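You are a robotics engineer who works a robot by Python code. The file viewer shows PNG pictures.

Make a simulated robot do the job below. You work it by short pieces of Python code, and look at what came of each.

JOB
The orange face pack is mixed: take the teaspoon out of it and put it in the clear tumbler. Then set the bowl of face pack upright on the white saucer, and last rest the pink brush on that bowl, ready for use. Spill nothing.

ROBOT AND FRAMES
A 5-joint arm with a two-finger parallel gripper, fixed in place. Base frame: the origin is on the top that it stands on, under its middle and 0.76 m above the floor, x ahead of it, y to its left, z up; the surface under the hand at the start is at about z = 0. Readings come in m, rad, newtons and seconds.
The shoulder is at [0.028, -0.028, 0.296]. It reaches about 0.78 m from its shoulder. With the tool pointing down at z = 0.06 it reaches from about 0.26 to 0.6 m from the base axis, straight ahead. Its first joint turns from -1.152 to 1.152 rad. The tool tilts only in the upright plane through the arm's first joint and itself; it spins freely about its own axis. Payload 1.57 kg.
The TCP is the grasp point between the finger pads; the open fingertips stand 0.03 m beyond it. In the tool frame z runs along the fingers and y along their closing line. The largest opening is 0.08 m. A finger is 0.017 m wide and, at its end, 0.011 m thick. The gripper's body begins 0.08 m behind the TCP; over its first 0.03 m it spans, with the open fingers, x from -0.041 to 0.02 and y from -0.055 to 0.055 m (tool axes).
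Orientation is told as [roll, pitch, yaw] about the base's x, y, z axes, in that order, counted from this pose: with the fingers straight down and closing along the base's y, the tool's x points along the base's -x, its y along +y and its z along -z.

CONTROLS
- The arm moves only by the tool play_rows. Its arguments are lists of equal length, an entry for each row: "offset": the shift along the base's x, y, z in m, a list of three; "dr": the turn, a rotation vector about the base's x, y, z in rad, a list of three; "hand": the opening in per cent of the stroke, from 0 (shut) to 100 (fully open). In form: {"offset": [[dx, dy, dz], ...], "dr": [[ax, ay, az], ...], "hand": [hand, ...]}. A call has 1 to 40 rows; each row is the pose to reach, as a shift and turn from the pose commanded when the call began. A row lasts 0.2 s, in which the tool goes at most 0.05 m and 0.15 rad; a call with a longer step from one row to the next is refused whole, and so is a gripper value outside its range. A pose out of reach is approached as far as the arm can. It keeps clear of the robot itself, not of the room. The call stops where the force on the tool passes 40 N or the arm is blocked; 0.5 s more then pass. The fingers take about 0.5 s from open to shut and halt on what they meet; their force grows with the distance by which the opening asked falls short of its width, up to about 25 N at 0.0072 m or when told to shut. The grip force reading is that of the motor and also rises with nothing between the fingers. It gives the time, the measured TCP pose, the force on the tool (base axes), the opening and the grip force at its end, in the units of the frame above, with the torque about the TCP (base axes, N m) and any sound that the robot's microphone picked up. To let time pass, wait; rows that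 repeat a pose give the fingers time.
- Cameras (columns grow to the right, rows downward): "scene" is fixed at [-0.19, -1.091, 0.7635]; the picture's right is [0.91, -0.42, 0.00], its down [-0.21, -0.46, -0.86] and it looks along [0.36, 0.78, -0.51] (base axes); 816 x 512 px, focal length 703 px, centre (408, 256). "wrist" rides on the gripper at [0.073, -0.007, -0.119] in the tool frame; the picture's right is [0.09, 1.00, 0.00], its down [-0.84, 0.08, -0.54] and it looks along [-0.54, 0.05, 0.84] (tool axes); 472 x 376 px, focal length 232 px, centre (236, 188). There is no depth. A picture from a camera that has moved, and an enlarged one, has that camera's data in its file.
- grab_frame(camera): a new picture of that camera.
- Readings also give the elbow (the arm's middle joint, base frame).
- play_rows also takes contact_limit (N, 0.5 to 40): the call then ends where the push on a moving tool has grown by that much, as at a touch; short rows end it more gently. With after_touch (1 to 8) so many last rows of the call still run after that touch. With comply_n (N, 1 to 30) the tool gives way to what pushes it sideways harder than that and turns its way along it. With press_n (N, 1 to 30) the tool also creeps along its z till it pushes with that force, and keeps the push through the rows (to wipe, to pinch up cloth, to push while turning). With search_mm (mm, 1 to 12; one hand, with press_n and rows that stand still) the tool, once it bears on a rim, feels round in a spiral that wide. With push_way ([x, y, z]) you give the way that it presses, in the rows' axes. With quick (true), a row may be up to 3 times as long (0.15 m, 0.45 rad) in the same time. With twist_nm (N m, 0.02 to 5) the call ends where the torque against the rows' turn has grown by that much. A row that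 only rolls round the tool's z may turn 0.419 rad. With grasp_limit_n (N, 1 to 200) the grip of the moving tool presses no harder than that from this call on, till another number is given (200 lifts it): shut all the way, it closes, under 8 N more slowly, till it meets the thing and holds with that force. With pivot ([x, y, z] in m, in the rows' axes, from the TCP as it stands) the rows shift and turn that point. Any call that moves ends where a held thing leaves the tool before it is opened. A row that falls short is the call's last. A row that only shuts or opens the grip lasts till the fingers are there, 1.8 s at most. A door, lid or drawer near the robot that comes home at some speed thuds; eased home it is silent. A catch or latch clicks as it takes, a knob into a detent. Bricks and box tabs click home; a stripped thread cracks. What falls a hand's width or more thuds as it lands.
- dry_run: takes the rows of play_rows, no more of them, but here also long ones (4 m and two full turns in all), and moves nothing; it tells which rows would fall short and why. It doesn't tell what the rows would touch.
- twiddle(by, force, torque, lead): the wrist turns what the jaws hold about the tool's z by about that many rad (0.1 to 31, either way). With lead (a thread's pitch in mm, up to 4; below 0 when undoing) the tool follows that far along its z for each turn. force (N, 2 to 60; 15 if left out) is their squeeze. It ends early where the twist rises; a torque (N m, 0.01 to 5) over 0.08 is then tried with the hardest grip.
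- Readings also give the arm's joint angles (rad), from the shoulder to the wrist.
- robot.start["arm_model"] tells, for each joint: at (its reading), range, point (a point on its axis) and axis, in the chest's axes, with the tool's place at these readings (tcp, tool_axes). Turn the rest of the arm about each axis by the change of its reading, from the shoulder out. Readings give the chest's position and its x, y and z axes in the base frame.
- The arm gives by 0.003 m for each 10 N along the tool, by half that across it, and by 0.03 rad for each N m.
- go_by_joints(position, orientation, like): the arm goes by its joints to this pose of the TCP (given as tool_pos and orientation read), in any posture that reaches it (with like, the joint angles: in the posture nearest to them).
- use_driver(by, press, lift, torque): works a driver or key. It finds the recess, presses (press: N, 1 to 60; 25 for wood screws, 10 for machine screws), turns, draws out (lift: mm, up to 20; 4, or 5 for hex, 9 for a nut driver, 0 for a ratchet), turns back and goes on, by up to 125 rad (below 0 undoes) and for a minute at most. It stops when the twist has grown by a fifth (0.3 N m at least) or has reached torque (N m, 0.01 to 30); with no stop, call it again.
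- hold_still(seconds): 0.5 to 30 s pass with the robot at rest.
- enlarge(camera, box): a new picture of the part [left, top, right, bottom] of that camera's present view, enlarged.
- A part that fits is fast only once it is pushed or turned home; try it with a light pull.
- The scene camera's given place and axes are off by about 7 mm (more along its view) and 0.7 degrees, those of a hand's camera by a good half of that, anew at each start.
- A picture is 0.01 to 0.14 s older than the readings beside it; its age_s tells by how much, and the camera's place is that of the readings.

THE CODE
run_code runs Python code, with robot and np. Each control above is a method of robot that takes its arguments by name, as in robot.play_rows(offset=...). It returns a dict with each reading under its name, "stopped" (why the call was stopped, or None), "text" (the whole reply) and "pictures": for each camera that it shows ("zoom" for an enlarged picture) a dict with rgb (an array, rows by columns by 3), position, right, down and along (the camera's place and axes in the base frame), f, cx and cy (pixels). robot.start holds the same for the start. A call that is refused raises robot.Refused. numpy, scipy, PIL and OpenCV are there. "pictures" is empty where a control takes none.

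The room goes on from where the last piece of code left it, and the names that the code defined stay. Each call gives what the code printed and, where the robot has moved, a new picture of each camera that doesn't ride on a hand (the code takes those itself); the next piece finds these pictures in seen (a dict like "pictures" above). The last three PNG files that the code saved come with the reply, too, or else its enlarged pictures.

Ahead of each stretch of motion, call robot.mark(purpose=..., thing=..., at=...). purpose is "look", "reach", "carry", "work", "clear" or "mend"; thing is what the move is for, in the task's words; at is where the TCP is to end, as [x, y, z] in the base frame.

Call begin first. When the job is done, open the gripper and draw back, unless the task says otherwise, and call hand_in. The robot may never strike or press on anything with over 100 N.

Request:
begin()

```text
The code runs in /workdir/runs/start0.
time_s: 0.0
tool_pos: [0.2845, -0.2866, 0.3862]
orientation: [0.0, 0.002, -0.001]
force: [-1.0, 0.2, -0.6]
moment: [-0.02, 0.01, -0.01]
opening: 0.0801
grip_force: 0.0
joint angles: [0.791, 0.162, 0.0, 1.306, 0.0, 1.676, -0.791]
elbow: [0.0764, -0.0725, 0.5441]
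chest position: [0.001, -0.0001, 0.2956]
chest axes: [[1.0, 0.0, 0.0], [0.0, 1.0, 0.0], [0.0, 0.0, 1.0]]
at 0 s; pictures: scene
```

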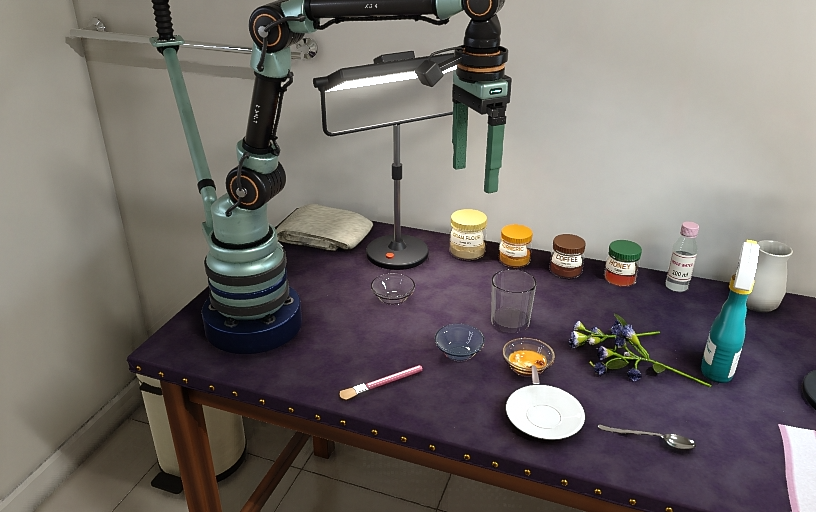

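```python
from PIL import Image
import json
print({k:v for k,v in robot.start.items() if k not in ('pictures',)})
print(robot.start['pictures'].keys())
def save(p,name,s=1):
    im=Image.fromarray(np.array(p['rgb']).astype(np.uint8))
    if s!=1: im=im.resize((int(im.width*s),int(im.height*s)),Image.LANCZOS)
    im.save(name)
def meta(p): return {k:v for k,v in p.items() if k!='rgb'}
r=robot.enlarge(camera='scene',box=[470,310,606,446]); Z1=r['pictures']['zoom']; save(Z1,'z1.png'); print(meta(Z1),Z1['rgb'].shape)
r=robot.enlarge(camera='scene',box=[320,250,620,450]); Z2=r['pictures']['zoom']; save(Z2,'z2.png'); print(meta(Z2),Z2['rgb'].shape)
r=robot.grab_frame(camera='wrist'); W0=r['pictures']['wrist']; save(W0,'w0.png',2); print(meta(W0))
```

```text
{'stopped': None, 'text': 'time_s: 0.0\ntool_pos: [0.2845, -0.2866, 0.3862]\norientation: [0.0, 0.002, -0.001]\nforce: [-1.0, 0.2, -0.6]\nmoment: [-0.02, 0.01, -0.01]\nopening: 0.0801\ngrip_force: 0.0\njoint angles: [0.791, 0.162, 0.0, 1.306, 0.0, 1.676, -0.791]\nelbow: [0.0764, -0.0725, 0.5441]\nchest position: [0.001, -0.0001, 0.2956]\nchest axes: [[1.0, 0.0, 0.0], [0.0, 1.0, 0.0], [0.0, 0.0, 1.0]]', 'time_s': 0.0, 'tool_pos': [0.2845, -0.2866, 0.3862], 'orientation': [0.0, 0.002, -0.001], 'force': [-1.0, 0.2, -0.6], 'moment': [-0.02, 0.01, -0.01], 'opening': 0.0801, 'grip_force': 0.0, 'joint angles': [0.791, 0.162, 0.0, 1.306, 0.0, 1.676, -0.791], 'elbow': [0.0764, -0.0725, 0.5441], 'chest position': [0.001, -0.0001, 0.2956], 'chest axes': [[1.0, 0.0, 0.0], [0.0, 1.0, 0.0], [0.0, 0.0, 1.0]], 'arm_model': {'at': [0.78994, 0.16214, 0.0, 1.30481, 0.0, 1.67482, -0.78994], 'range': [[-1.11701, 1.11701], [-1.46608, 2.05949], [0.0, 0.0], [0.03491, 2.56563], [0.0, 0.0], [-1.8675, 2.16421], [-3.00197, 3.00197]], 'point': [[0.0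, 0.0, -0.106], [0.0282, -0.0284, 0.0], [0.0369, -0.0373, 0.0763], [0.074, -0.0747, 0.2504], [0.14, -0.1413, 0.2841], [0.284, -0.2866, 0.3054], [0.284, -0.2866, 0.2454]], 'axis': [[0.0, 0.0, -1.0], [0.7104, 0.7038, 0.0], [0.0, 0.0, 0.0], [0.7104, 0.7038, 0.0], [0.0, 0.0, 0.0], [0.7104, 0.7038, 0.0], [-0.0001, 0.0001, -1.0]], 'slides': [False, False, False, False, False, False, False], 'tcp': [0.2839, -0.2866, 0.0904], 'tool_axes': [[-1.0, 0.0, 0.0001], [0.0, 1.0, 0.0001], [-0.0001, 0.0001, -1.0]]}}
dict_keys(['scene', 'wrist'])
{'position': array([-0.19  , -1.091 ,  0.7635]), 'right': array([ 0.9068, -0.4215,  0.    ]), 'down': array([-0.2137, -0.4598, -0.8619]), 'along': array([ 0.3633,  0.7816, -0.507 ]), 'f': 2647.9, 'cx': -81.4, 'cy': -203.3, 'age_s': 0.019} (512, 816, 3)
{'position': array([-0.19  , -1.091 ,  0.7635]), 'right': array([ 0.9068, -0.4215,  0.    ]), 'down': array([-0.2137, -0.4598, -0.8619]), 'along': array([ 0.3633,  0.7816, -0.507 ]), 'f': 1800.6, 'cx': 249.3, 'cy': 15.4, 'age_s': 0.019} (512, 816, 3)
{'position': array([ 0.2099, -0.294 ,  0.5061]), 'right': array([-9.380e-02,  9.956e-01, -7.000e-04]), 'down': array([0.8363, 0.0791, 0.5426]), 'along': array([ 0.5403,  0.0503, -0.84  ]), 'f': 232.3, 'cx': 236.0, 'cy': 188.0, 'age_s': 0.024}
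at 0 s; pictures: z1.png, z2.png, w0.png
```

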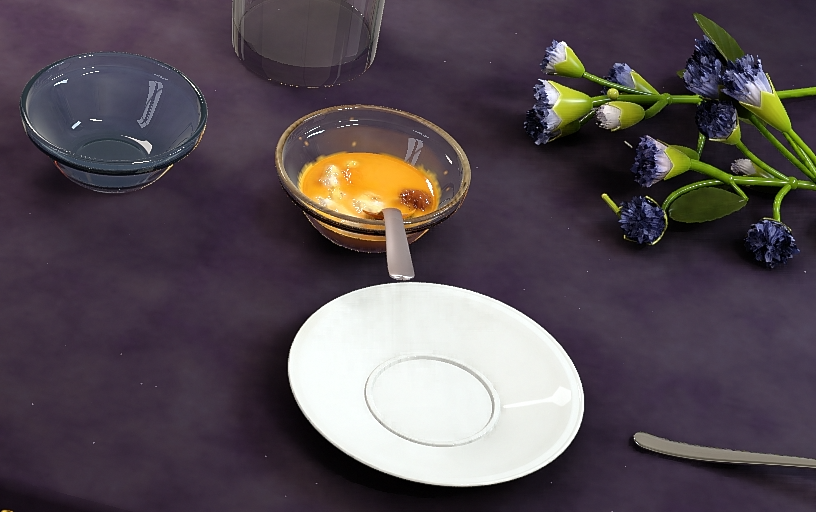

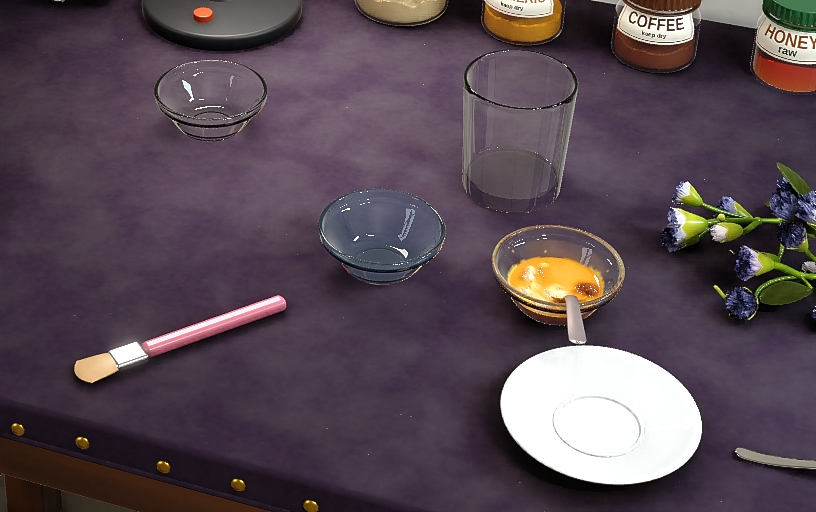

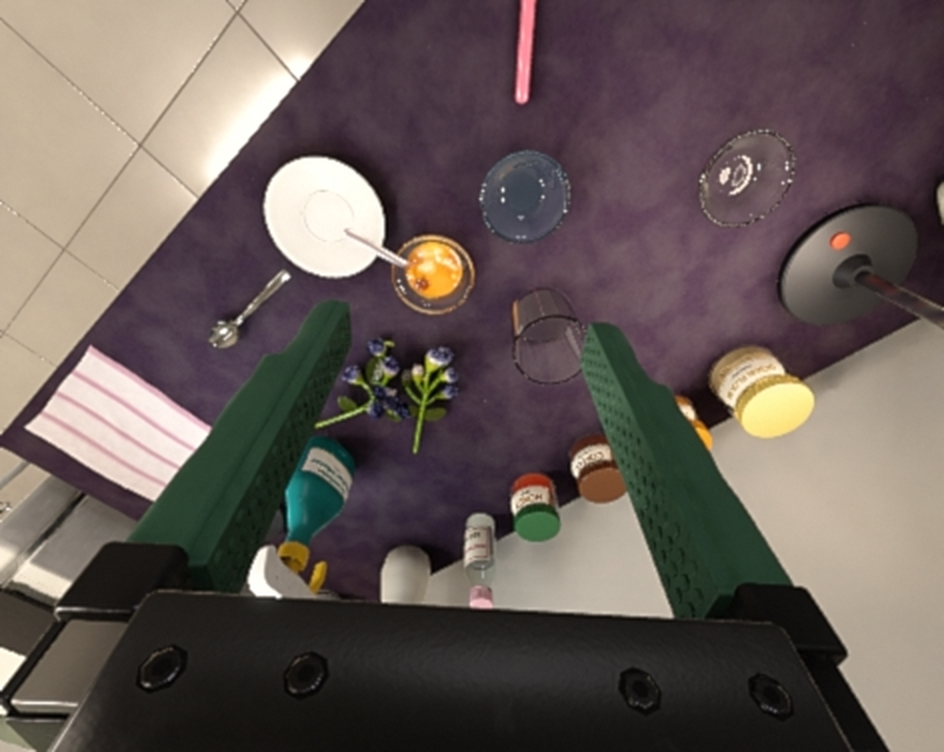

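```python
r=robot.enlarge(camera='wrist',box=[160,100,250,172]); WZ1=r['pictures']['zoom']; save(WZ1,'z1.png',2); print(meta(WZ1),WZ1['rgb'].shape)
r=robot.enlarge(camera='scene',box=[485,330,581,390]); SZ1=r['pictures']['zoom']; save(SZ1,'z2.png',1.5); print(meta(SZ1),SZ1['rgb'].shape)
r=robot.enlarge(camera='wrist',box=[120,60,310,212]); WZ2=r['pictures']['zoom']; save(WZ2,'z3.png',2); print(meta(WZ2),WZ2['rgb'].shape)
```

```text
{'position': array([ 0.2099, -0.294 ,  0.5061]), 'right': array([-9.380e-02,  9.956e-01, -7.000e-04]), 'down': array([0.8363, 0.0791, 0.5426]), 'along': array([ 0.5403,  0.0503, -0.84  ]), 'f': 1213.4, 'cx': 397.9, 'cy': 459.6, 'age_s': 0.024} (376, 472, 3)
{'position': array([-0.19  , -1.091 ,  0.7635]), 'right': array([ 0.9068, -0.4215,  0.    ]), 'down': array([-0.2137, -0.4598, -0.8619]), 'along': array([ 0.3633,  0.7816, -0.507 ]), 'f': 5978.5, 'cx': -654.5, 'cy': -628.0, 'age_s': 0.019} (512, 816, 3)
{'position': array([ 0.2099, -0.294 ,  0.5061]), 'right': array([-9.380e-02,  9.956e-01, -7.000e-04]), 'down': array([0.8363, 0.0791, 0.5426]), 'along': array([ 0.5403,  0.0503, -0.84  ]), 'f': 574.8, 'cx': 287.9, 'cy': 316.6, 'age_s': 0.024} (376, 472, 3)
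at 0 s; pictures: z1.png, z2.png, z3.png
```

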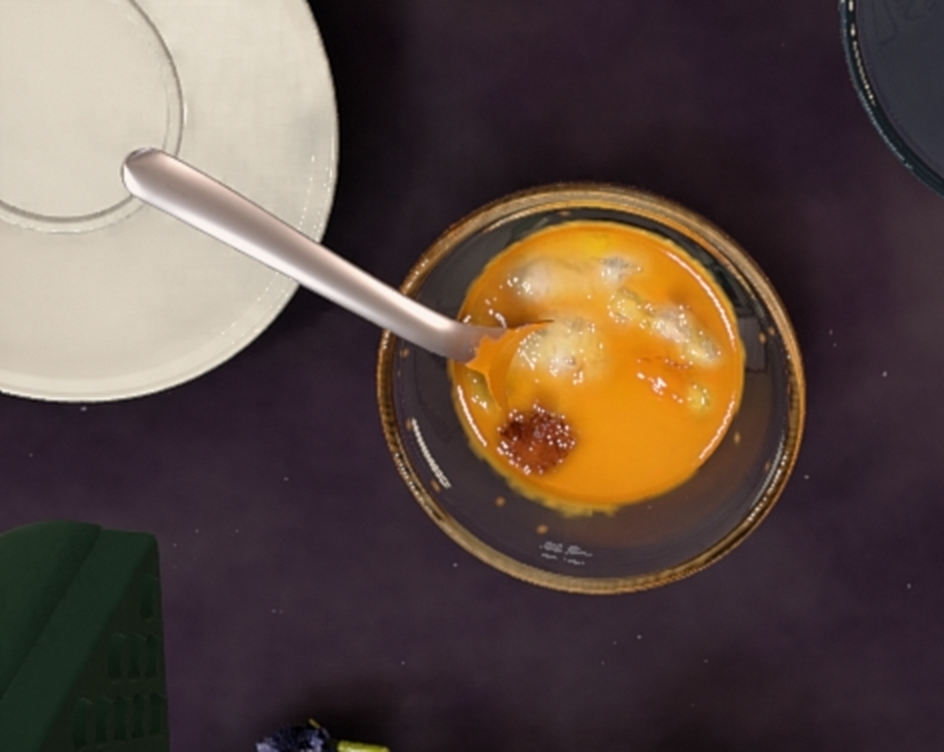

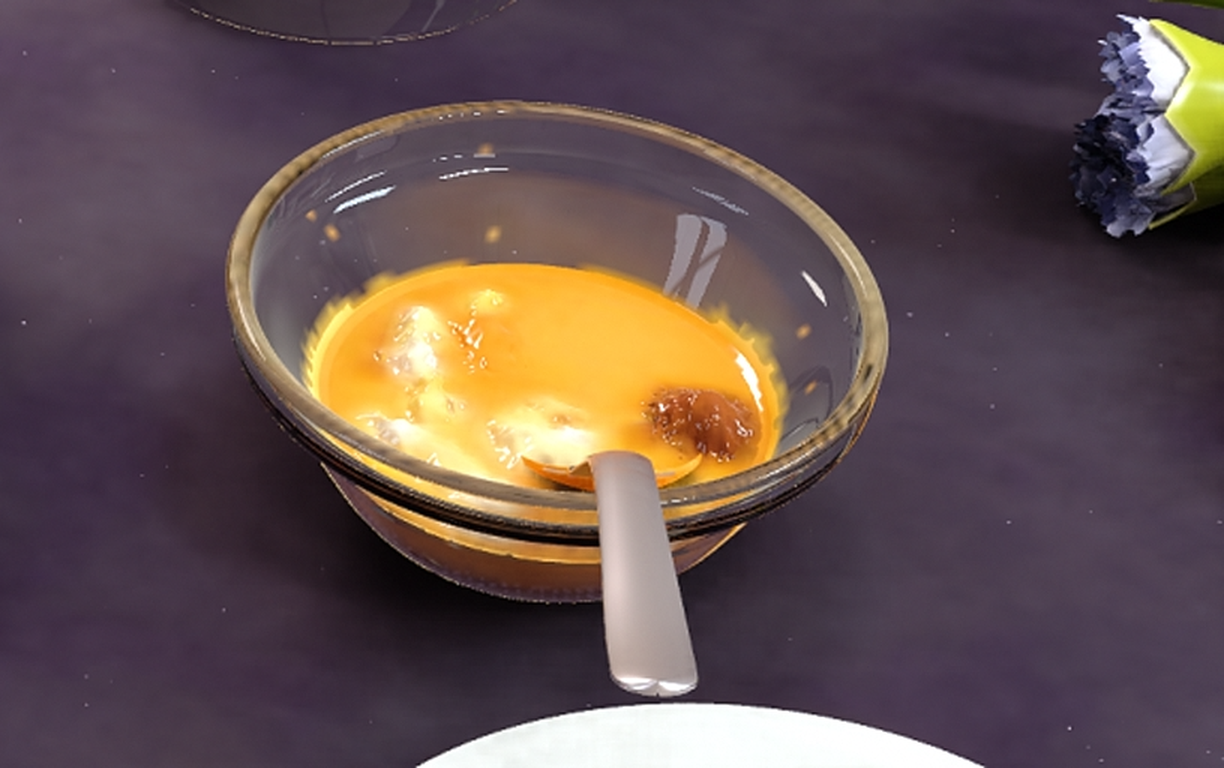

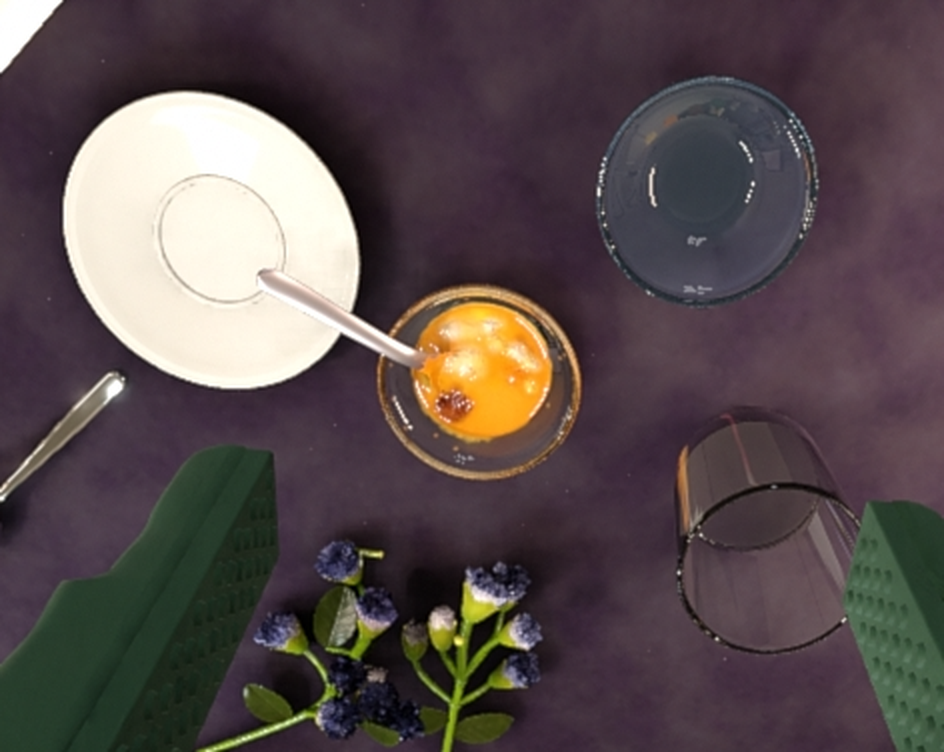

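```python
def ray(p,u,v,s=1):
    u=u/s; v=v/s
    d=np.array(p['along'])+np.array(p['right'])*(u-p['cx'])/p['f']+np.array(p['down'])*(v-p['cy'])/p['f']
    return np.array(p['position']),d/np.linalg.norm(d)
def onz(p,u,v,z,s=1):
    o,d=ray(p,u,v,s); return o+d*(z-o[2])/d[2]
def proj(p,X,s=1):
    d=np.asarray(X)-p['position']
    z=d@p['along']
    return np.stack([(p['cx']+p['f']*(d@p['right'])/z)*s,(p['cy']+p['f']*(d@p['down'])/z)*s],-1)
def tri(*rays):
    A=np.zeros((3,3));b=np.zeros(3)
    for o,d in rays:
        M=np.eye(3)-np.outer(d,d);A+=M;b+=M@o
    X=np.linalg.solve(A,b)
    return X,[float(np.linalg.norm(np.cross(X-o,d))) for o,d in rays]
np.set_printoptions(precision=4,suppress=True)
print('handle end',tri(ray(WZ1,128,162,2),ray(SZ1,657,693,1.5)))
print('brown',tri(ray(WZ1,537,440,2),ray(SZ1,703,420,1.5)))
print('dot',tri(ray(WZ1,543,530,2),ray(SZ1,803,331,1.5)))
print('dot',tri(ray(WZ1,499,501,2),ray(SZ1,811,388,1.5)))
print('dot',tri(ray(WZ1,737,438,2),ray(SZ1,493,234,1.5)))
print('dot',tri(ray(WZ1,767,466,2),ray(SZ1,486,149,1.5)))
r=robot.enlarge(camera='scene',box=[430,110,566,200]); SF=r['pictures']['zoom']; save(SF,'z1.png',1.5); print(meta(SF))
r=robot.enlarge(camera='scene',box=[420,260,596,370]); ST=r['pictures']['zoom']; save(ST,'z2.png',1.5); print(meta(ST))
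r=robot.enlarge(camera='scene',box=[325,345,437,415]); SB=r['pictures']['zoom']; save(SB,'z3.png',1.5); print(meta(SB))
```

```text
handle end (array([ 0.3506, -0.4093,  0.0341]), [0.0021024965682174403, 0.002102496568217401])
brown (array([ 0.4143, -0.3316, -0.0021]), [0.002290672847826122, 0.002290672847826061])
dot (array([ 0.4317, -0.3288,  0.0054]), [0.0027159270418395374, 0.0027159270418394576])
dot (array([ 0.4261, -0.3388,  0.0048]), [0.0026295723412911743, 0.0026295723412913343])
dot (array([ 0.4091, -0.2877, -0.0003]), [0.002079225566556526, 0.0020792255665565665])
dot (array([ 0.4114, -0.2809,  0.0087]), [0.0019661874439877757, 0.0019661874439878685])
{'position': array([-0.19  , -1.091 ,  0.7635]), 'right': array([ 0.9068, -0.4215,  0.    ]), 'down': array([-0.2137, -0.4598, -0.8619]), 'along': array([ 0.3633,  0.7816, -0.507 ]), 'f': 4001.3, 'cx': -104.0, 'cy': 830.6, 'age_s': 0.019}
{'position': array([-0.19  , -1.091 ,  0.7635]), 'right': array([ 0.9068, -0.4215,  0.    ]), 'down': array([-0.2137, -0.4598, -0.8619]), 'along': array([ 0.3633,  0.7816, -0.507 ]), 'f': 3261.0, 'cx': -55.6, 'cy': -17.5, 'age_s': 0.019}
{'position': array([-0.19  , -1.091 ,  0.7635]), 'right': array([ 0.9068, -0.4215,  0.    ]), 'down': array([-0.2137, -0.4598, -0.8619]), 'along': array([ 0.3633,  0.7816, -0.507 ]), 'f': 5124.4, 'cx': 604.7, 'cy': -647.4, 'age_s': 0.019}
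at 0 s; pictures: z1.png, z2.png, z3.png
```

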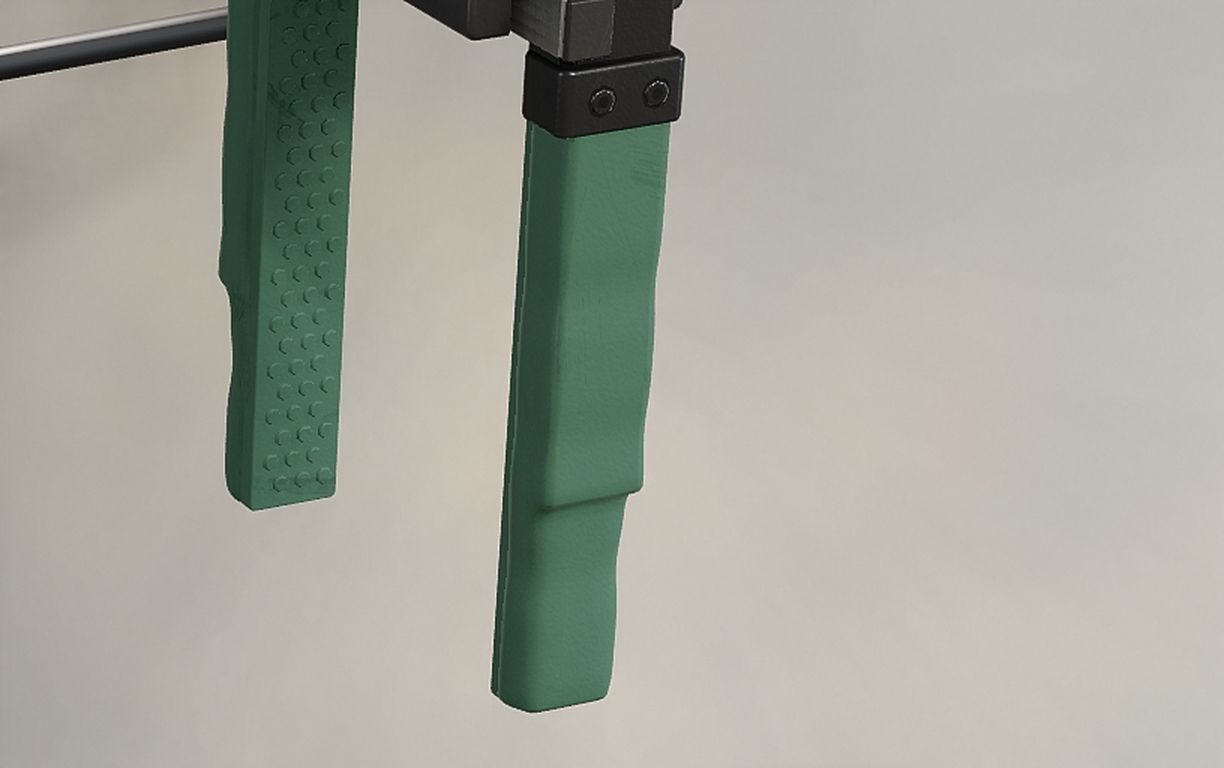

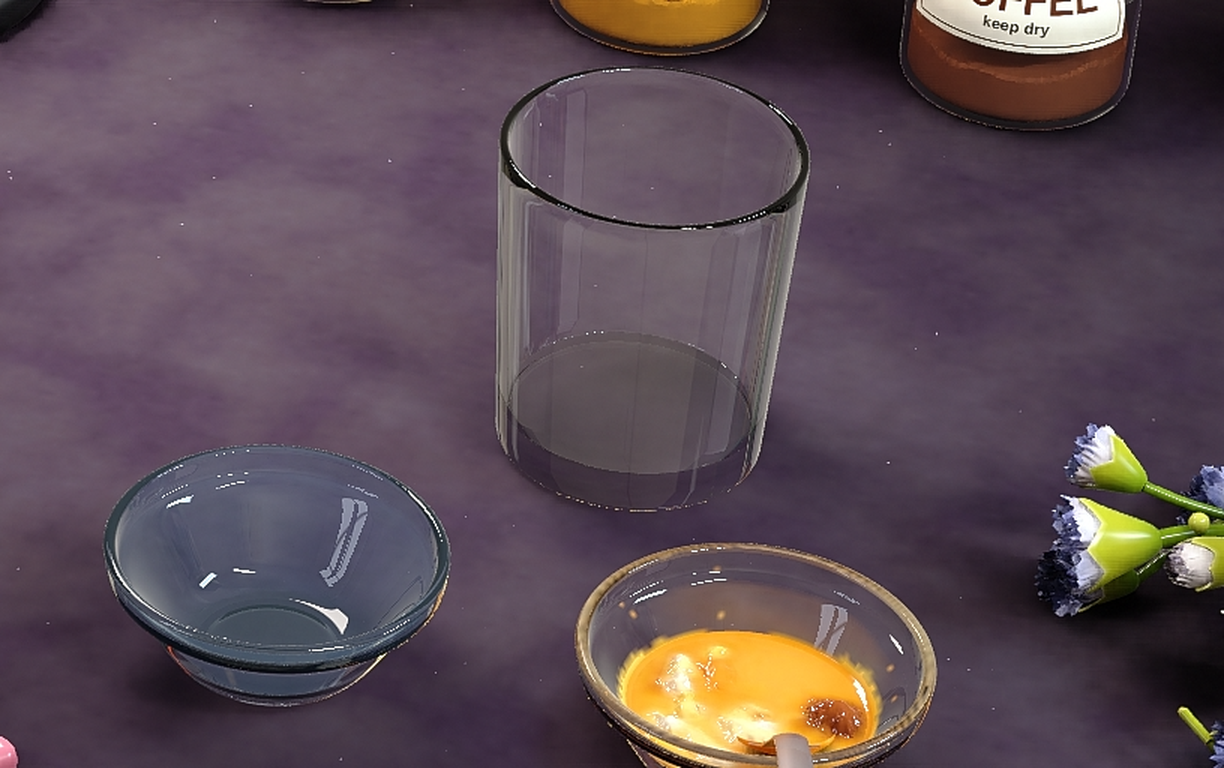

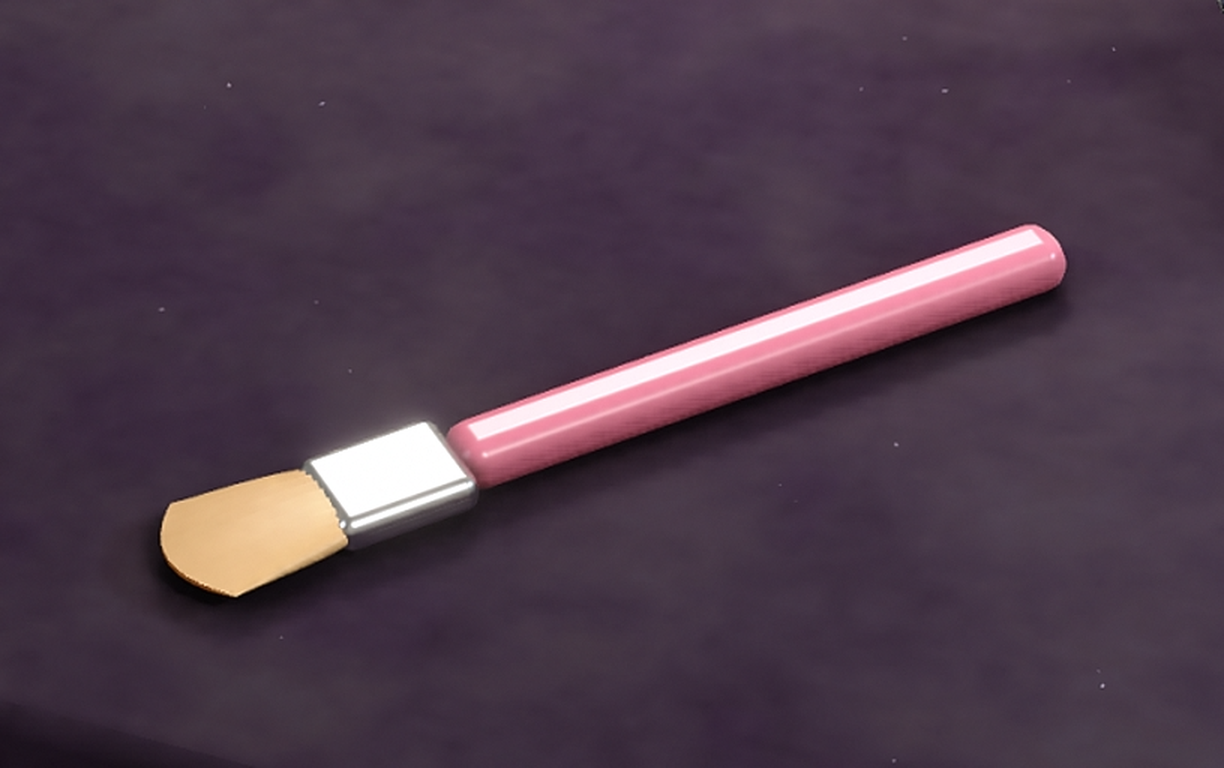

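```python
from scipy.spatial.transform import Rotation as Rot
R0=np.array([[-1,0,0],[0,1,0],[0,0,-1.]])
def Rtool(o): return Rot.from_euler('xyz',o).as_matrix()@R0
P0=np.array(robot.start['tool_pos']); Rt0=Rtool(robot.start['orientation'])
for sy in (1,-1):
  for sx in (1,-1):
    X=P0+Rt0@np.array([sx*0.0085,sy*0.04,0.03]); print(sx,sy,X,proj(SF,X,1.5),proj(WZ2,X,2))
r=robot.enlarge(camera='scene',box=[170,240,350,360]); SBase=r['pictures']['zoom']; save(SBase,'z1.png',1.5); print(meta(SBase))
r=robot.enlarge(camera='wrist',box=[130,130,210,194]); WF1=r['pictures']['zoom']; save(WF1,'z2.png',2); print(meta(WF1))
r=robot.enlarge(camera='wrist',box=[245,135,325,199]); WF2=r['pictures']['zoom']; save(WF2,'z3.png',2); print(meta(WF2))
for sy,W in ((1,WF2),(-1,WF1)):
  for sx in (1,-1):
    X=P0+Rt0@np.array([sx*0.0085,sy*0.04,0.03]); print(sx,sy,X,proj(W,X,2))
print(proj(SBase,[0,0,0],1.5))
```

```text
1 1 [ 0.276  -0.2466  0.3562] [230.1125 453.1801] [863.9656 476.7759]
-1 1 [ 0.293  -0.2466  0.3562] [316.6618 437.1692] [837.9418 579.3283]
1 -1 [ 0.2759 -0.3266  0.3562] [462.4396 629.1822] [298.7991 426.8279]
-1 -1 [ 0.2929 -0.3266  0.3562] [553.051  611.0381] [302.9341 534.567 ]
{'position': array([-0.19  , -1.091 ,  0.7635]), 'right': array([ 0.9068, -0.4215,  0.    ]), 'down': array([-0.2137, -0.4598, -0.8619]), 'along': array([ 0.3633,  0.7816, -0.507 ]), 'f': 3001.0, 'cx': 1039.5, 'cy': 68.3, 'age_s': 0.019}
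{'position': array([ 0.2099, -0.294 ,  0.5061]), 'right': array([-0.0938,  0.9956, -0.0007]), 'down': array([0.8363, 0.0791, 0.5426]), 'along': array([ 0.5403,  0.0503, -0.84  ]), 'f': 1365.0, 'cx': 623.8, 'cy': 340.8, 'age_s': 0.024}
{'position': array([ 0.2099, -0.294 ,  0.5061]), 'right': array([-0.0938,  0.9956, -0.0007]), 'down': array([0.8363, 0.0791, 0.5426]), 'along': array([ 0.5403,  0.0503, -0.84  ]), 'f': 1365.0, 'cx': -51.9, 'cy': 311.4, 'age_s': 0.024}
1 1 [ 0.276  -0.2466  0.3562] [580.5182 251.3337]
-1 1 [ 0.293  -0.2466  0.3562] [518.7183 494.8687]
1 -1 [ 0.2759 -0.3266  0.3562] [589.7952 191.5202]
-1 -1 [ 0.2929 -0.3266  0.3562] [599.6147 447.3725]
[570.2333 500.7739]
at 0 s; pictures: z1.png, z2.png, z3.png
```

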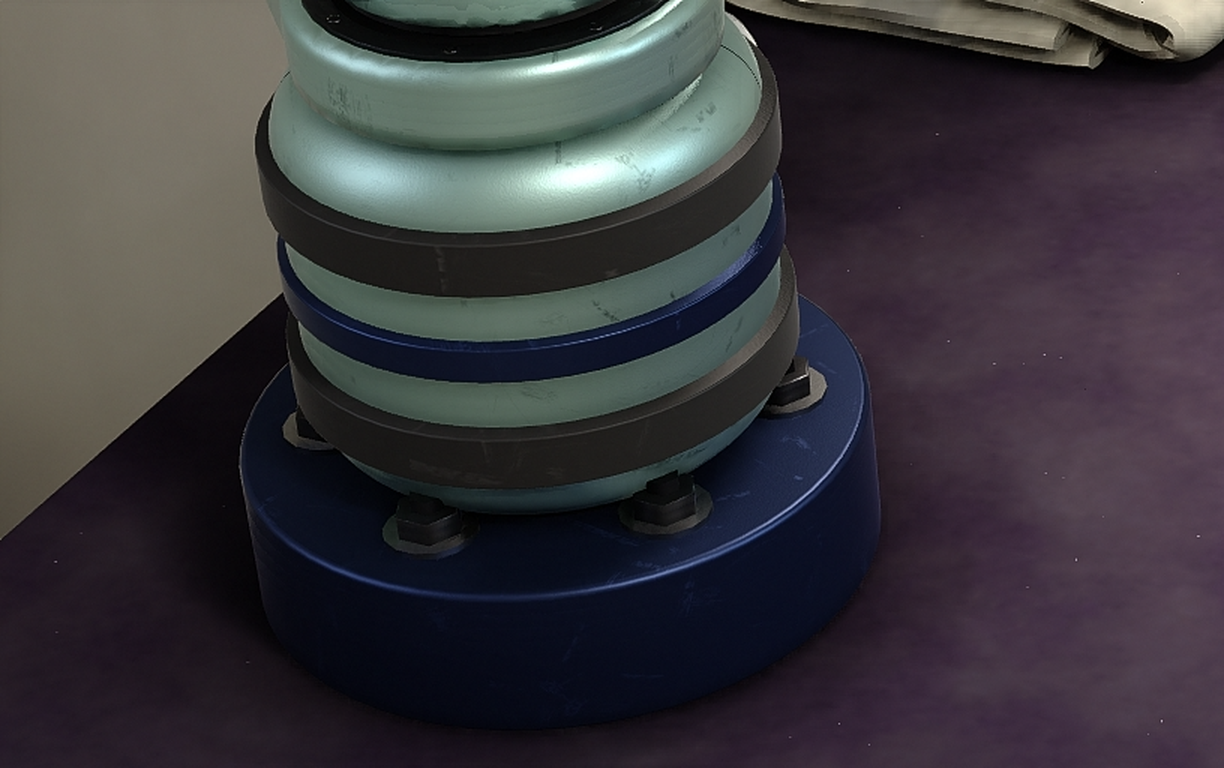

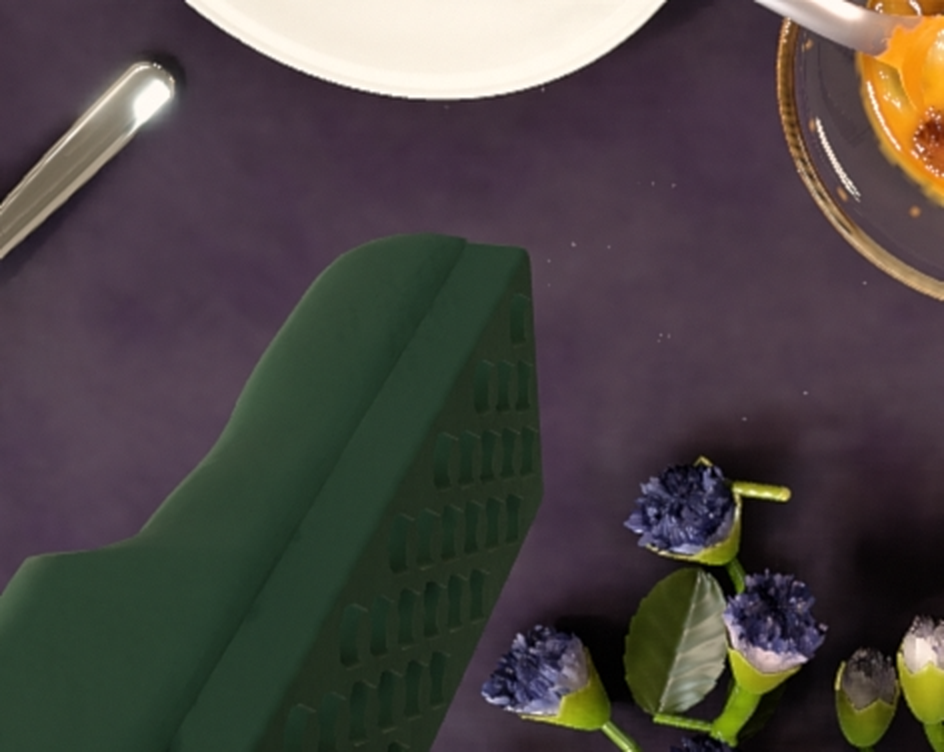

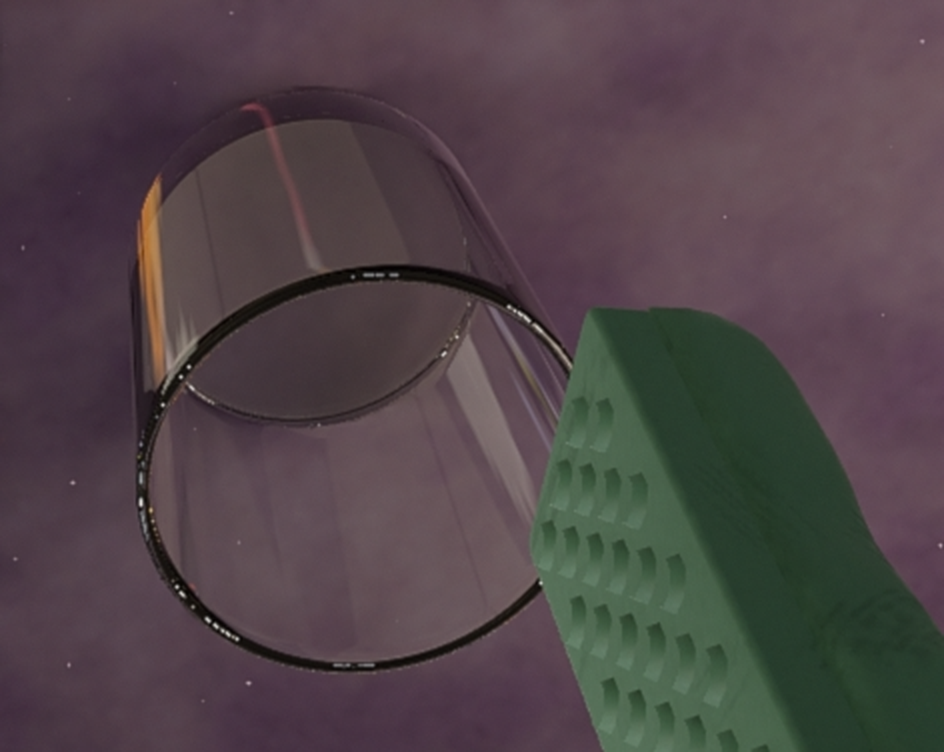

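```python
import cv2
from scipy import ndimage as ndi
def specks(p,thr=28):
    im=np.array(p['rgb']).astype(np.float32)
    g=im.mean(2)
    med=cv2.medianBlur(g.astype(np.uint8),9).astype(np.float32)
    d=cv2.GaussianBlur(g-med,(0,0),0.6)
    mx=ndi.maximum_filter(d,7)
    out=[]
    for v,u in zip(*np.where((d==mx)&(d>thr*0.5))):
        if v<8 or u<8 or v>g.shape[0]-9 or u>g.shape[1]-9: continue
        patch=im[v-7:v+8,u-7:u+8]; m=np.ones((15,15),bool); m[4:11,4:11]=False
        ring=patch[m]; mu=ring.mean(0)
        if ring.mean(1).std()>5: continue
        if not(mu[2]>mu[1]+2 and mu[0]>mu[1]+2 and mu.mean()<140): continue
        w=np.clip((g-med)[v-2:v+3,u-2:u+3],0,None)
        cy_,cx_=ndi.center_of_mass(w)
        out.append((u-2+cx_+0.5,v-2+cy_+0.5,d[v,u]))
    return out
SS=[];WS=[]
for x0 in range(290,720,130):
    for y0 in range(255,480,80):
        p=robot.enlarge(camera='scene',box=[x0,y0,x0+136,y0+85])['pictures']['zoom']
        for u,v,a in specks(p): SS.append((meta(p),u,v,a))
for x0 in range(80,420,76):
    for y0 in range(0,240,60):
        p=robot.enlarge(camera='wrist',box=[x0,y0,x0+80,y0+64])['pictures']['zoom']
        for u,v,a in specks(p): WS.append((meta(p),u,v,a))
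print(len(SS),len(WS))
A=np.array([onz(p,u,v,0) for p,u,v,a in SS]);B=np.array([onz(p,u,v,0) for p,u,v,a in WS])
import matplotlib
```

```text
273 158
Traceback (most recent call last):
  File "code5", line 32, in <module>
    import matplotlib
ModuleNotFoundError: No module named 'matplotlib'
at 0 s; pictures: 043_zoom.png, 044_zoom.png, 045_zoom.png
```

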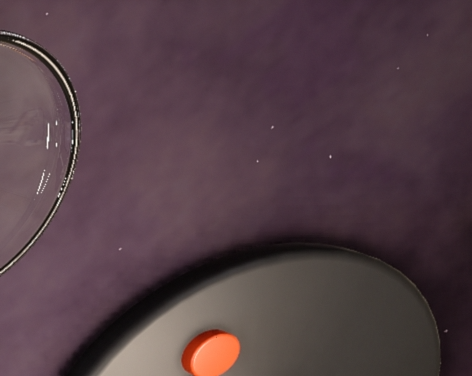

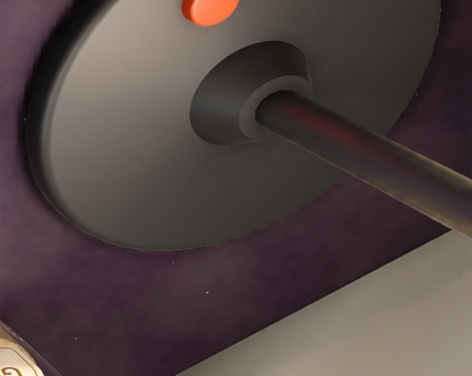

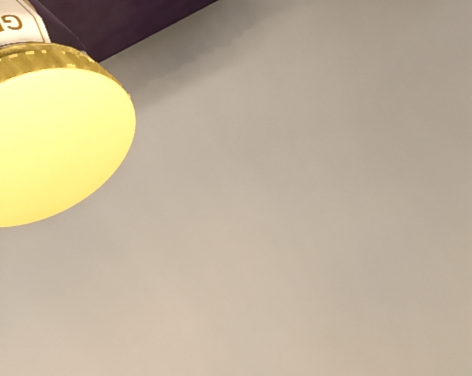

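```python
from scipy.spatial import cKDTree
from scipy.optimize import least_squares
D=(B[:,None,:2]-A[None,:,:2]).reshape(-1,2); idx=np.array([(i,j) for i in range(len(B)) for j in range(len(A))])
m=np.linalg.norm(D,axis=1)<0.06; D=D[m]; idx=idx[m]
T=cKDTree(D); c=np.array([len(x) for x in T.query_ball_point(D,0.003)]); k=c.argmax(); print(D[k],c[k],np.median(c))
sel=idx[np.linalg.norm(D-D[k],axis=1)<0.008]
H,inl=cv2.findHomography(A[sel[:,1],:2],B[sel[:,0],:2],cv2.RANSAC,0.0008); print(inl.sum(),len(sel))
for it in range(3):
    A2=cv2.perspectiveTransform(A[None,:,:2],H)[0]
    dd,jj=cKDTree(A2).query(B[:,:2]); ok=dd<0.001
    H,_=cv2.findHomography(A[jj[ok],:2],B[ok,:2],0); print(ok.sum(),dd[ok].mean())
M0=[(SS[j],WS[i]) for i,j in zip(np.where(ok)[0],jj[ok])]
print(B[ok].min(0),B[ok].max(0))
```

```text
[0.0081 0.0184] 31 4.0
70 101
100 0.00010734272733081456
100 0.0001050445603898288
100 0.0001050445603898288
[ 0.1304 -0.6369  0.    ] [0.7135 0.1349 0.    ]
at 0 s; pictures: none, as the robot has not moved
```

```python
im=(255*(np.array(SBase['rgb'])/255.)**0.45).astype(np.uint8)
Image.fromarray(im).resize((1224,768),Image.LANCZOS).save('z1.png')
r=robot.enlarge(camera='scene',box=[492,375,598,446]); SSa=r['pictures']['zoom']; save(SSa,'z2.png',1.5); print(meta(SSa))
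r=robot.enlarge(camera='wrist',box=[120,74,205,142]); WSa=r['pictures']['zoom']; save(WSa,'z3.png',2); print(meta(WSa))
```

```text
{'position': array([-0.19  , -1.091 ,  0.7635]), 'right': array([ 0.9068, -0.4215,  0.    ]), 'down': array([-0.2137, -0.4598, -0.8619]), 'along': array([ 0.3633,  0.7816, -0.507 ]), 'f': 5072.1, 'cx': -579.9, 'cy': -858.1, 'age_s': 0.019}
{'position': array([ 0.2099, -0.294 ,  0.5061]), 'right': array([-0.0938,  0.9956, -0.0007]), 'down': array([0.8363, 0.0791, 0.5426]), 'along': array([ 0.5403,  0.0503, -0.84  ]), 'f': 1284.7, 'cx': 642.4, 'cy': 630.4, 'age_s': 0.024}
at 0 s; pictures: z1.png, z2.png, z3.png
```

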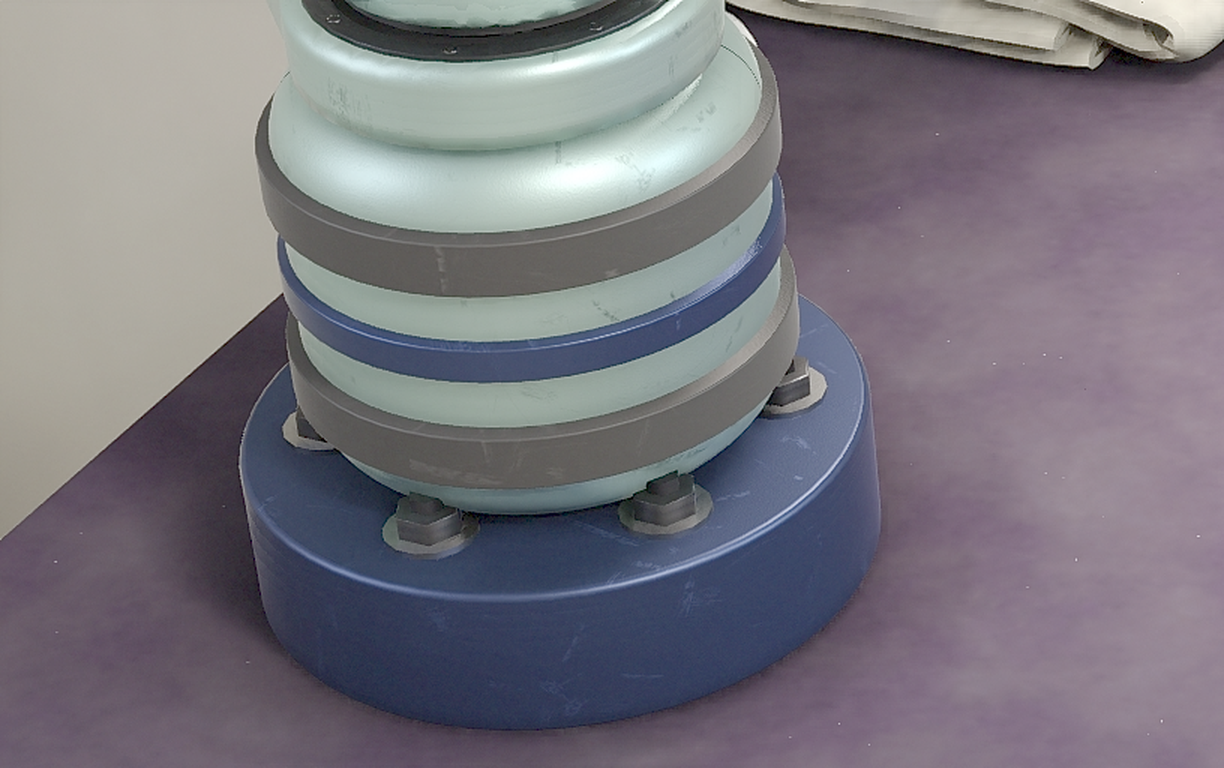

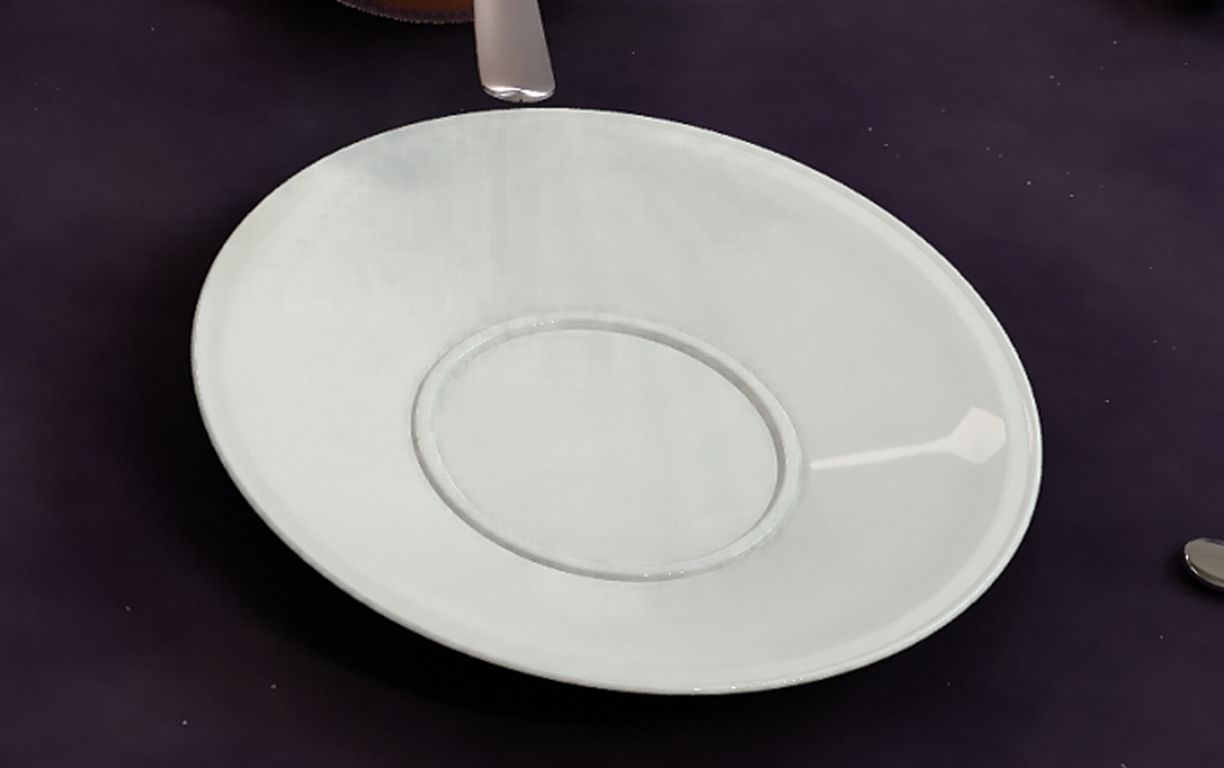

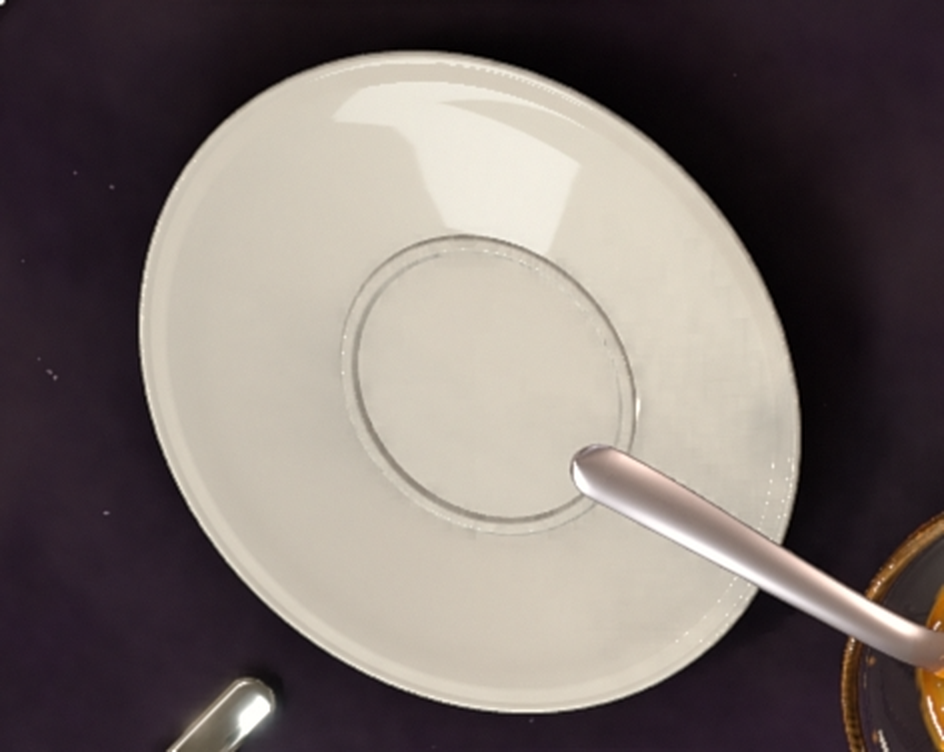

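```python
def corr(p,c):
    # c: 3 shift (camera axes), 3 rot (camera axes)
    Rc=np.stack([p['right'],p['down'],p['along']],1)
    U,_,Vt=np.linalg.svd(Rc); Rc=U@Vt
    q=dict(p); q['position']=np.array(p['position'])+Rc@c[:3]
    Rn=Rc@Rot.from_rotvec(c[3:6]).as_matrix()
    q['right'],q['down'],q['along']=Rn.T
    return q
def norm_(p,u,v,s=1): return np.array([(u/s-p['cx'])/p['f'],(v/s-p['cy'])/p['f'],1.])
def cam(p,c):
    q=corr(p,c); return q['position'],np.stack([q['right'],q['down'],q['along']],1)
def plane(o,R,N,z=0):
    d=N@R.T; return o+d*((z-o[2])/d[:,2])[:,None]
NS=np.array([norm_(*s[:3]) for s,w in M0]);NW=np.array([norm_(*w[:3]) for s,w in M0])
basepts=np.array([norm_(SBase,u,v,1.5) for u,v in [(264,610),(280,643),(320,679),(400,713),(530,729),(650,713),(750,677),(820,631),(865,572),(881,518)]])
def res0(x):
    cs,cw=x[:6],x[6:12]; hg,hw,tz,rb=x[12:16]
    oS,RS=cam(SF,cs); oW,RW=cam(WF1,cw)
    r=[((plane(oS,RS,NS)-plane(oW,RW,NW))[:,:2]/0.0002).ravel()]
    r.append((np.linalg.norm(plane(oS,RS,basepts)[:,:2],axis=1)-rb)/0.001)
    def F(sx,sy): return P0+Rt0@np.array([sx*hw,sy*hg,tz])
    q=corr(SF,cs)
    for sx,sy,uv in [(1,1,(253,511)),(-1,1,(336,496)),(1,-1,(491,693))]: r.append((proj(q,F(sx,sy),1.5)-uv)/3)
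    for W,sx,sy,uv in [(WF2,1,1,(590,307)),(WF2,-1,1,(529,548)),(WF1,1,-1,(529,248)),(WF1,-1,-1,(543,497))]: r.append((proj(corr(W,cw),F(sx,sy),2)-uv)/5)
    r+= [cs[:3]/[0.005,0.005,0.01],cs[3:]/0.009,cw[:3]/0.003,cw[3:]/0.006,[(hg-0.0405)/0.001,(hw-0.0085)/0.0005,(tz-0.03)/0.001]]
    return np.concatenate(r)
x0=np.r_[np.zeros(12),0.04,0.0085,0.03,0.09]
s=least_squares(res0,x0,x_scale=0.01); print(s.x,s.cost); print(np.sqrt(np.diag(np.linalg.inv(s.jac.T@s.jac)))); print(s.fun[200:])
CS,CW=s.x[:6],s.x[6:12]
S=lambda p:corr(p,CS); Wc=lambda p:corr(p,CW)
print('handle end',tri(ray(Wc(WZ1),126,160,2),ray(S(SZ1),657,693,1.5)))
print('brown',tri(ray(Wc(WZ1),537,440,2),ray(S(SZ1),703,420,1.5)))
print('dot',tri(ray(Wc(WZ1),543,530,2),ray(S(SZ1),803,331,1.5)))
print('dot',tri(ray(Wc(WZ1),767,466,2),ray(S(SZ1),486,149,1.5)))
def fitcirc(obs,z0=0.02,zfix=None):
    def res(x):
        r=[]
        for p,sc,pts in obs:
            for u,v in pts: r.append(np.linalg.norm(onz(p,u,v,x[2] if zfix is None else zfix,sc)[:2]-x[:2])-x[3])
        return np.array(r)*1000
    p,sc,pts=obs[0]; c=np.mean([onz(p,u,v,z0,sc) for u,v in pts],0)
    s=least_squares(res,[c[0],c[1],z0,0.04],x_scale=0.01); return s.x,np.abs(s.fun).max()
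def fits():
    print('bowl rim outer',fitcirc([(S(SZ1),1.5,[(226,280),(260,190),(370,122),(510,100),(700,137),(830,220),(888,335)]),(Wc(WZ1),2,[(377,380),(430,250),(575,182),(720,234),(805,395),(750,535),(610,594),(450,535)])]))
    print('bowl rim mid',fitcirc([(S(SZ1),1.5,[(238,280),(268,195),(372,128),(510,107),(698,144),(824,226),(874,335),(830,432),(720,488),(550,497),(400,462),(290,390)]),(Wc(WZ1),2,[(386,380),(436,256),(575,191),(714,241),(796,395),(744,529),(610,585),(456,529)])]))
    print('paste',fitcirc([(S(SZ1),1.5,[(312,375),(360,300),(490,263),(620,281),(730,338),(778,420)]),(Wc(WZ1),2,[(452,370),(490,265),(595,224),(700,265),(744,365),(700,465),(598,506),(500,470)])]))
    print('bowl foot',fitcirc([(S(SZ1),1.5,[(400,560),(450,585),(500,598),(550,603),(598,601)])],zfix=0.001))
    print('saucer',fitcirc([(S(SSa),1.5,[(192,350),(260,203),(400,127),(560,108),(800,163),(970,284),(1042,455),(980,598),(700,694),(450,650),(270,528)]),(Wc(WSa),2,[(139,320),(200,145),(410,51),(600,105),(750,275),(801,440),(700,650),(530,713),(300,640),(180,468)])]))
    print('saucer ring',fitcirc([(S(SSa),1.5,[(421,420),(470,345),(575,319),(700,347),(792,455),(740,548),(635,572),(500,532)]),(Wc(WSa),2,[(348,365),(385,270),(465,242),(570,285),(628,400),(510,528),(400,480)])]))
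    print('tumbler rim',fitcirc([(S(ST),1.5,[(505,140),(540,89),(630,68),(740,93),(805,160),(770,211),(680,227),(570,207)]),(Wc(WF2),2,[(142,490),(190,360),(280,295),(380,273),(500,302),(520,600),(440,650),(350,666),(220,630)])],0.1))
    print('tumbler floor',fitcirc([(S(ST),1.5,[(510,395),(550,348),(620,334),(700,352),(751,412),(715,462),(645,475),(550,448)]),(Wc(WF2),2,[(220,152),(325,120),(420,160),(450,345),(310,424),(200,392)])],0.01))
    print('tumbler foot',fitcirc([(S(ST),1.5,[(505,455),(560,496),(640,511),(710,500),(750,470)])],zfix=0.001))
    print('blue',fitcirc([(S(ST),1.5,[(104,545),(150,475),(260,444),(390,480),(451,565)]),(Wc(WZ2),2,[(597,195),(712,76),(819,185),(700,307)])]))
fits()
for n,uv,z in [('end',(1060,252),0.005),('handle start',(464,455),0.005),('ferrule end',(325,503),0.005),('tip',(175,566),0.004),('c1',(170,503),0.005),('c2',(237,596),0.005),('f1',(428,421),0.008),('f2',(477,484),0.008)]: print(n,onz(S(SB),*uv,z,1.5))
```

```text
[-0.0014 -0.0037  0.0061  0.0068 -0.0015 -0.0046  0.0018 -0.0036  0.0047
  0.0007 -0.0023  0.0003  0.0409  0.0082  0.0299  0.0876] 23.298840982293186
[0.0016 0.0004 0.0015 0.0002 0.0014 0.0008 0.0002 0.0003 0.0006 0.0004
 0.0009 0.0014 0.0002 0.0001 0.0006 0.0005]
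[ 0.6348  0.5127 -0.1496 -0.8484 -0.2749  0.016   0.3295  0.2816 -0.6159
  0.1142 -0.251  -0.1057  0.0779 -0.1836 -0.003   0.157   0.0191  0.4195
 -0.084   0.044   0.1947 -0.5155  0.0714 -0.0121 -0.2834 -0.7425  0.6101
  0.7503 -0.1708 -0.5122  0.5964 -1.1837  1.5575  0.1126 -0.3854  0.0425
  0.3577 -0.5827 -0.0773]
handle end (array([ 0.3452, -0.4048,  0.049 ]), [0.00010250735755184292, 0.00010250735755180374])
brown (array([ 0.4059, -0.33  ,  0.0161]), [9.4027427478992e-05, 9.402742747884534e-05])
dot (array([ 0.4228, -0.3274,  0.0237]), [6.419324874604876e-05, 6.419324874606815e-05])
dot (array([ 0.4022, -0.2816,  0.0285]), [0.00010683250253250725, 0.00010683250253248688])
bowl rim outer (array([ 0.3891, -0.3179,  0.0332,  0.0429]), np.float64(0.5024968247786116))
bowl rim mid (array([ 0.389 , -0.3179,  0.0331,  0.0414]), np.float64(0.7873148473402993))
paste (array([ 0.3892, -0.3181,  0.0157,  0.0304]), np.float64(0.7668329087525405))
bowl foot (array([-171.2014, -185.1822,    0.02  ,  252.2047]), np.float64(1.8003577198442144))
saucer (array([ 0.347 , -0.4314,  0.0161,  0.0597]), np.float64(1.7494774675322482))
saucer ring (array([ 0.347 , -0.4312,  0.0057,  0.0261]), np.float64(0.5357489942090232))
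tumbler rim (array([ 0.4346, -0.1915,  0.0922,  0.0386]), np.float64(1.1832861405201358))
tumbler floor (array([ 0.4355, -0.1909,  0.011 ,  0.0324]), np.float64(0.8187016049001211))
tumbler foot (array([-140.8055, -239.844 ,    0.02  ,  278.1534]), np.float64(10.8268967389904))
blue (array([ 0.3042, -0.2332,  0.0326,  0.0429]), np.float64(1.098782147523729))
end [ 0.2255 -0.2474  0.005 ]
handle start [ 0.1241 -0.2533  0.005 ]
ferrule end [ 0.1014 -0.2547  0.005 ]
tip [ 0.0768 -0.2575  0.004 ]
c1 [ 0.0805 -0.2452  0.005 ]
c2 [ 0.0825 -0.2684  0.005 ]
f1 [ 0.1208 -0.2472  0.008 ]
f2 [ 0.1222 -0.2634  0.008 ]
at 0 s; pictures: none, as the robot has not moved
```

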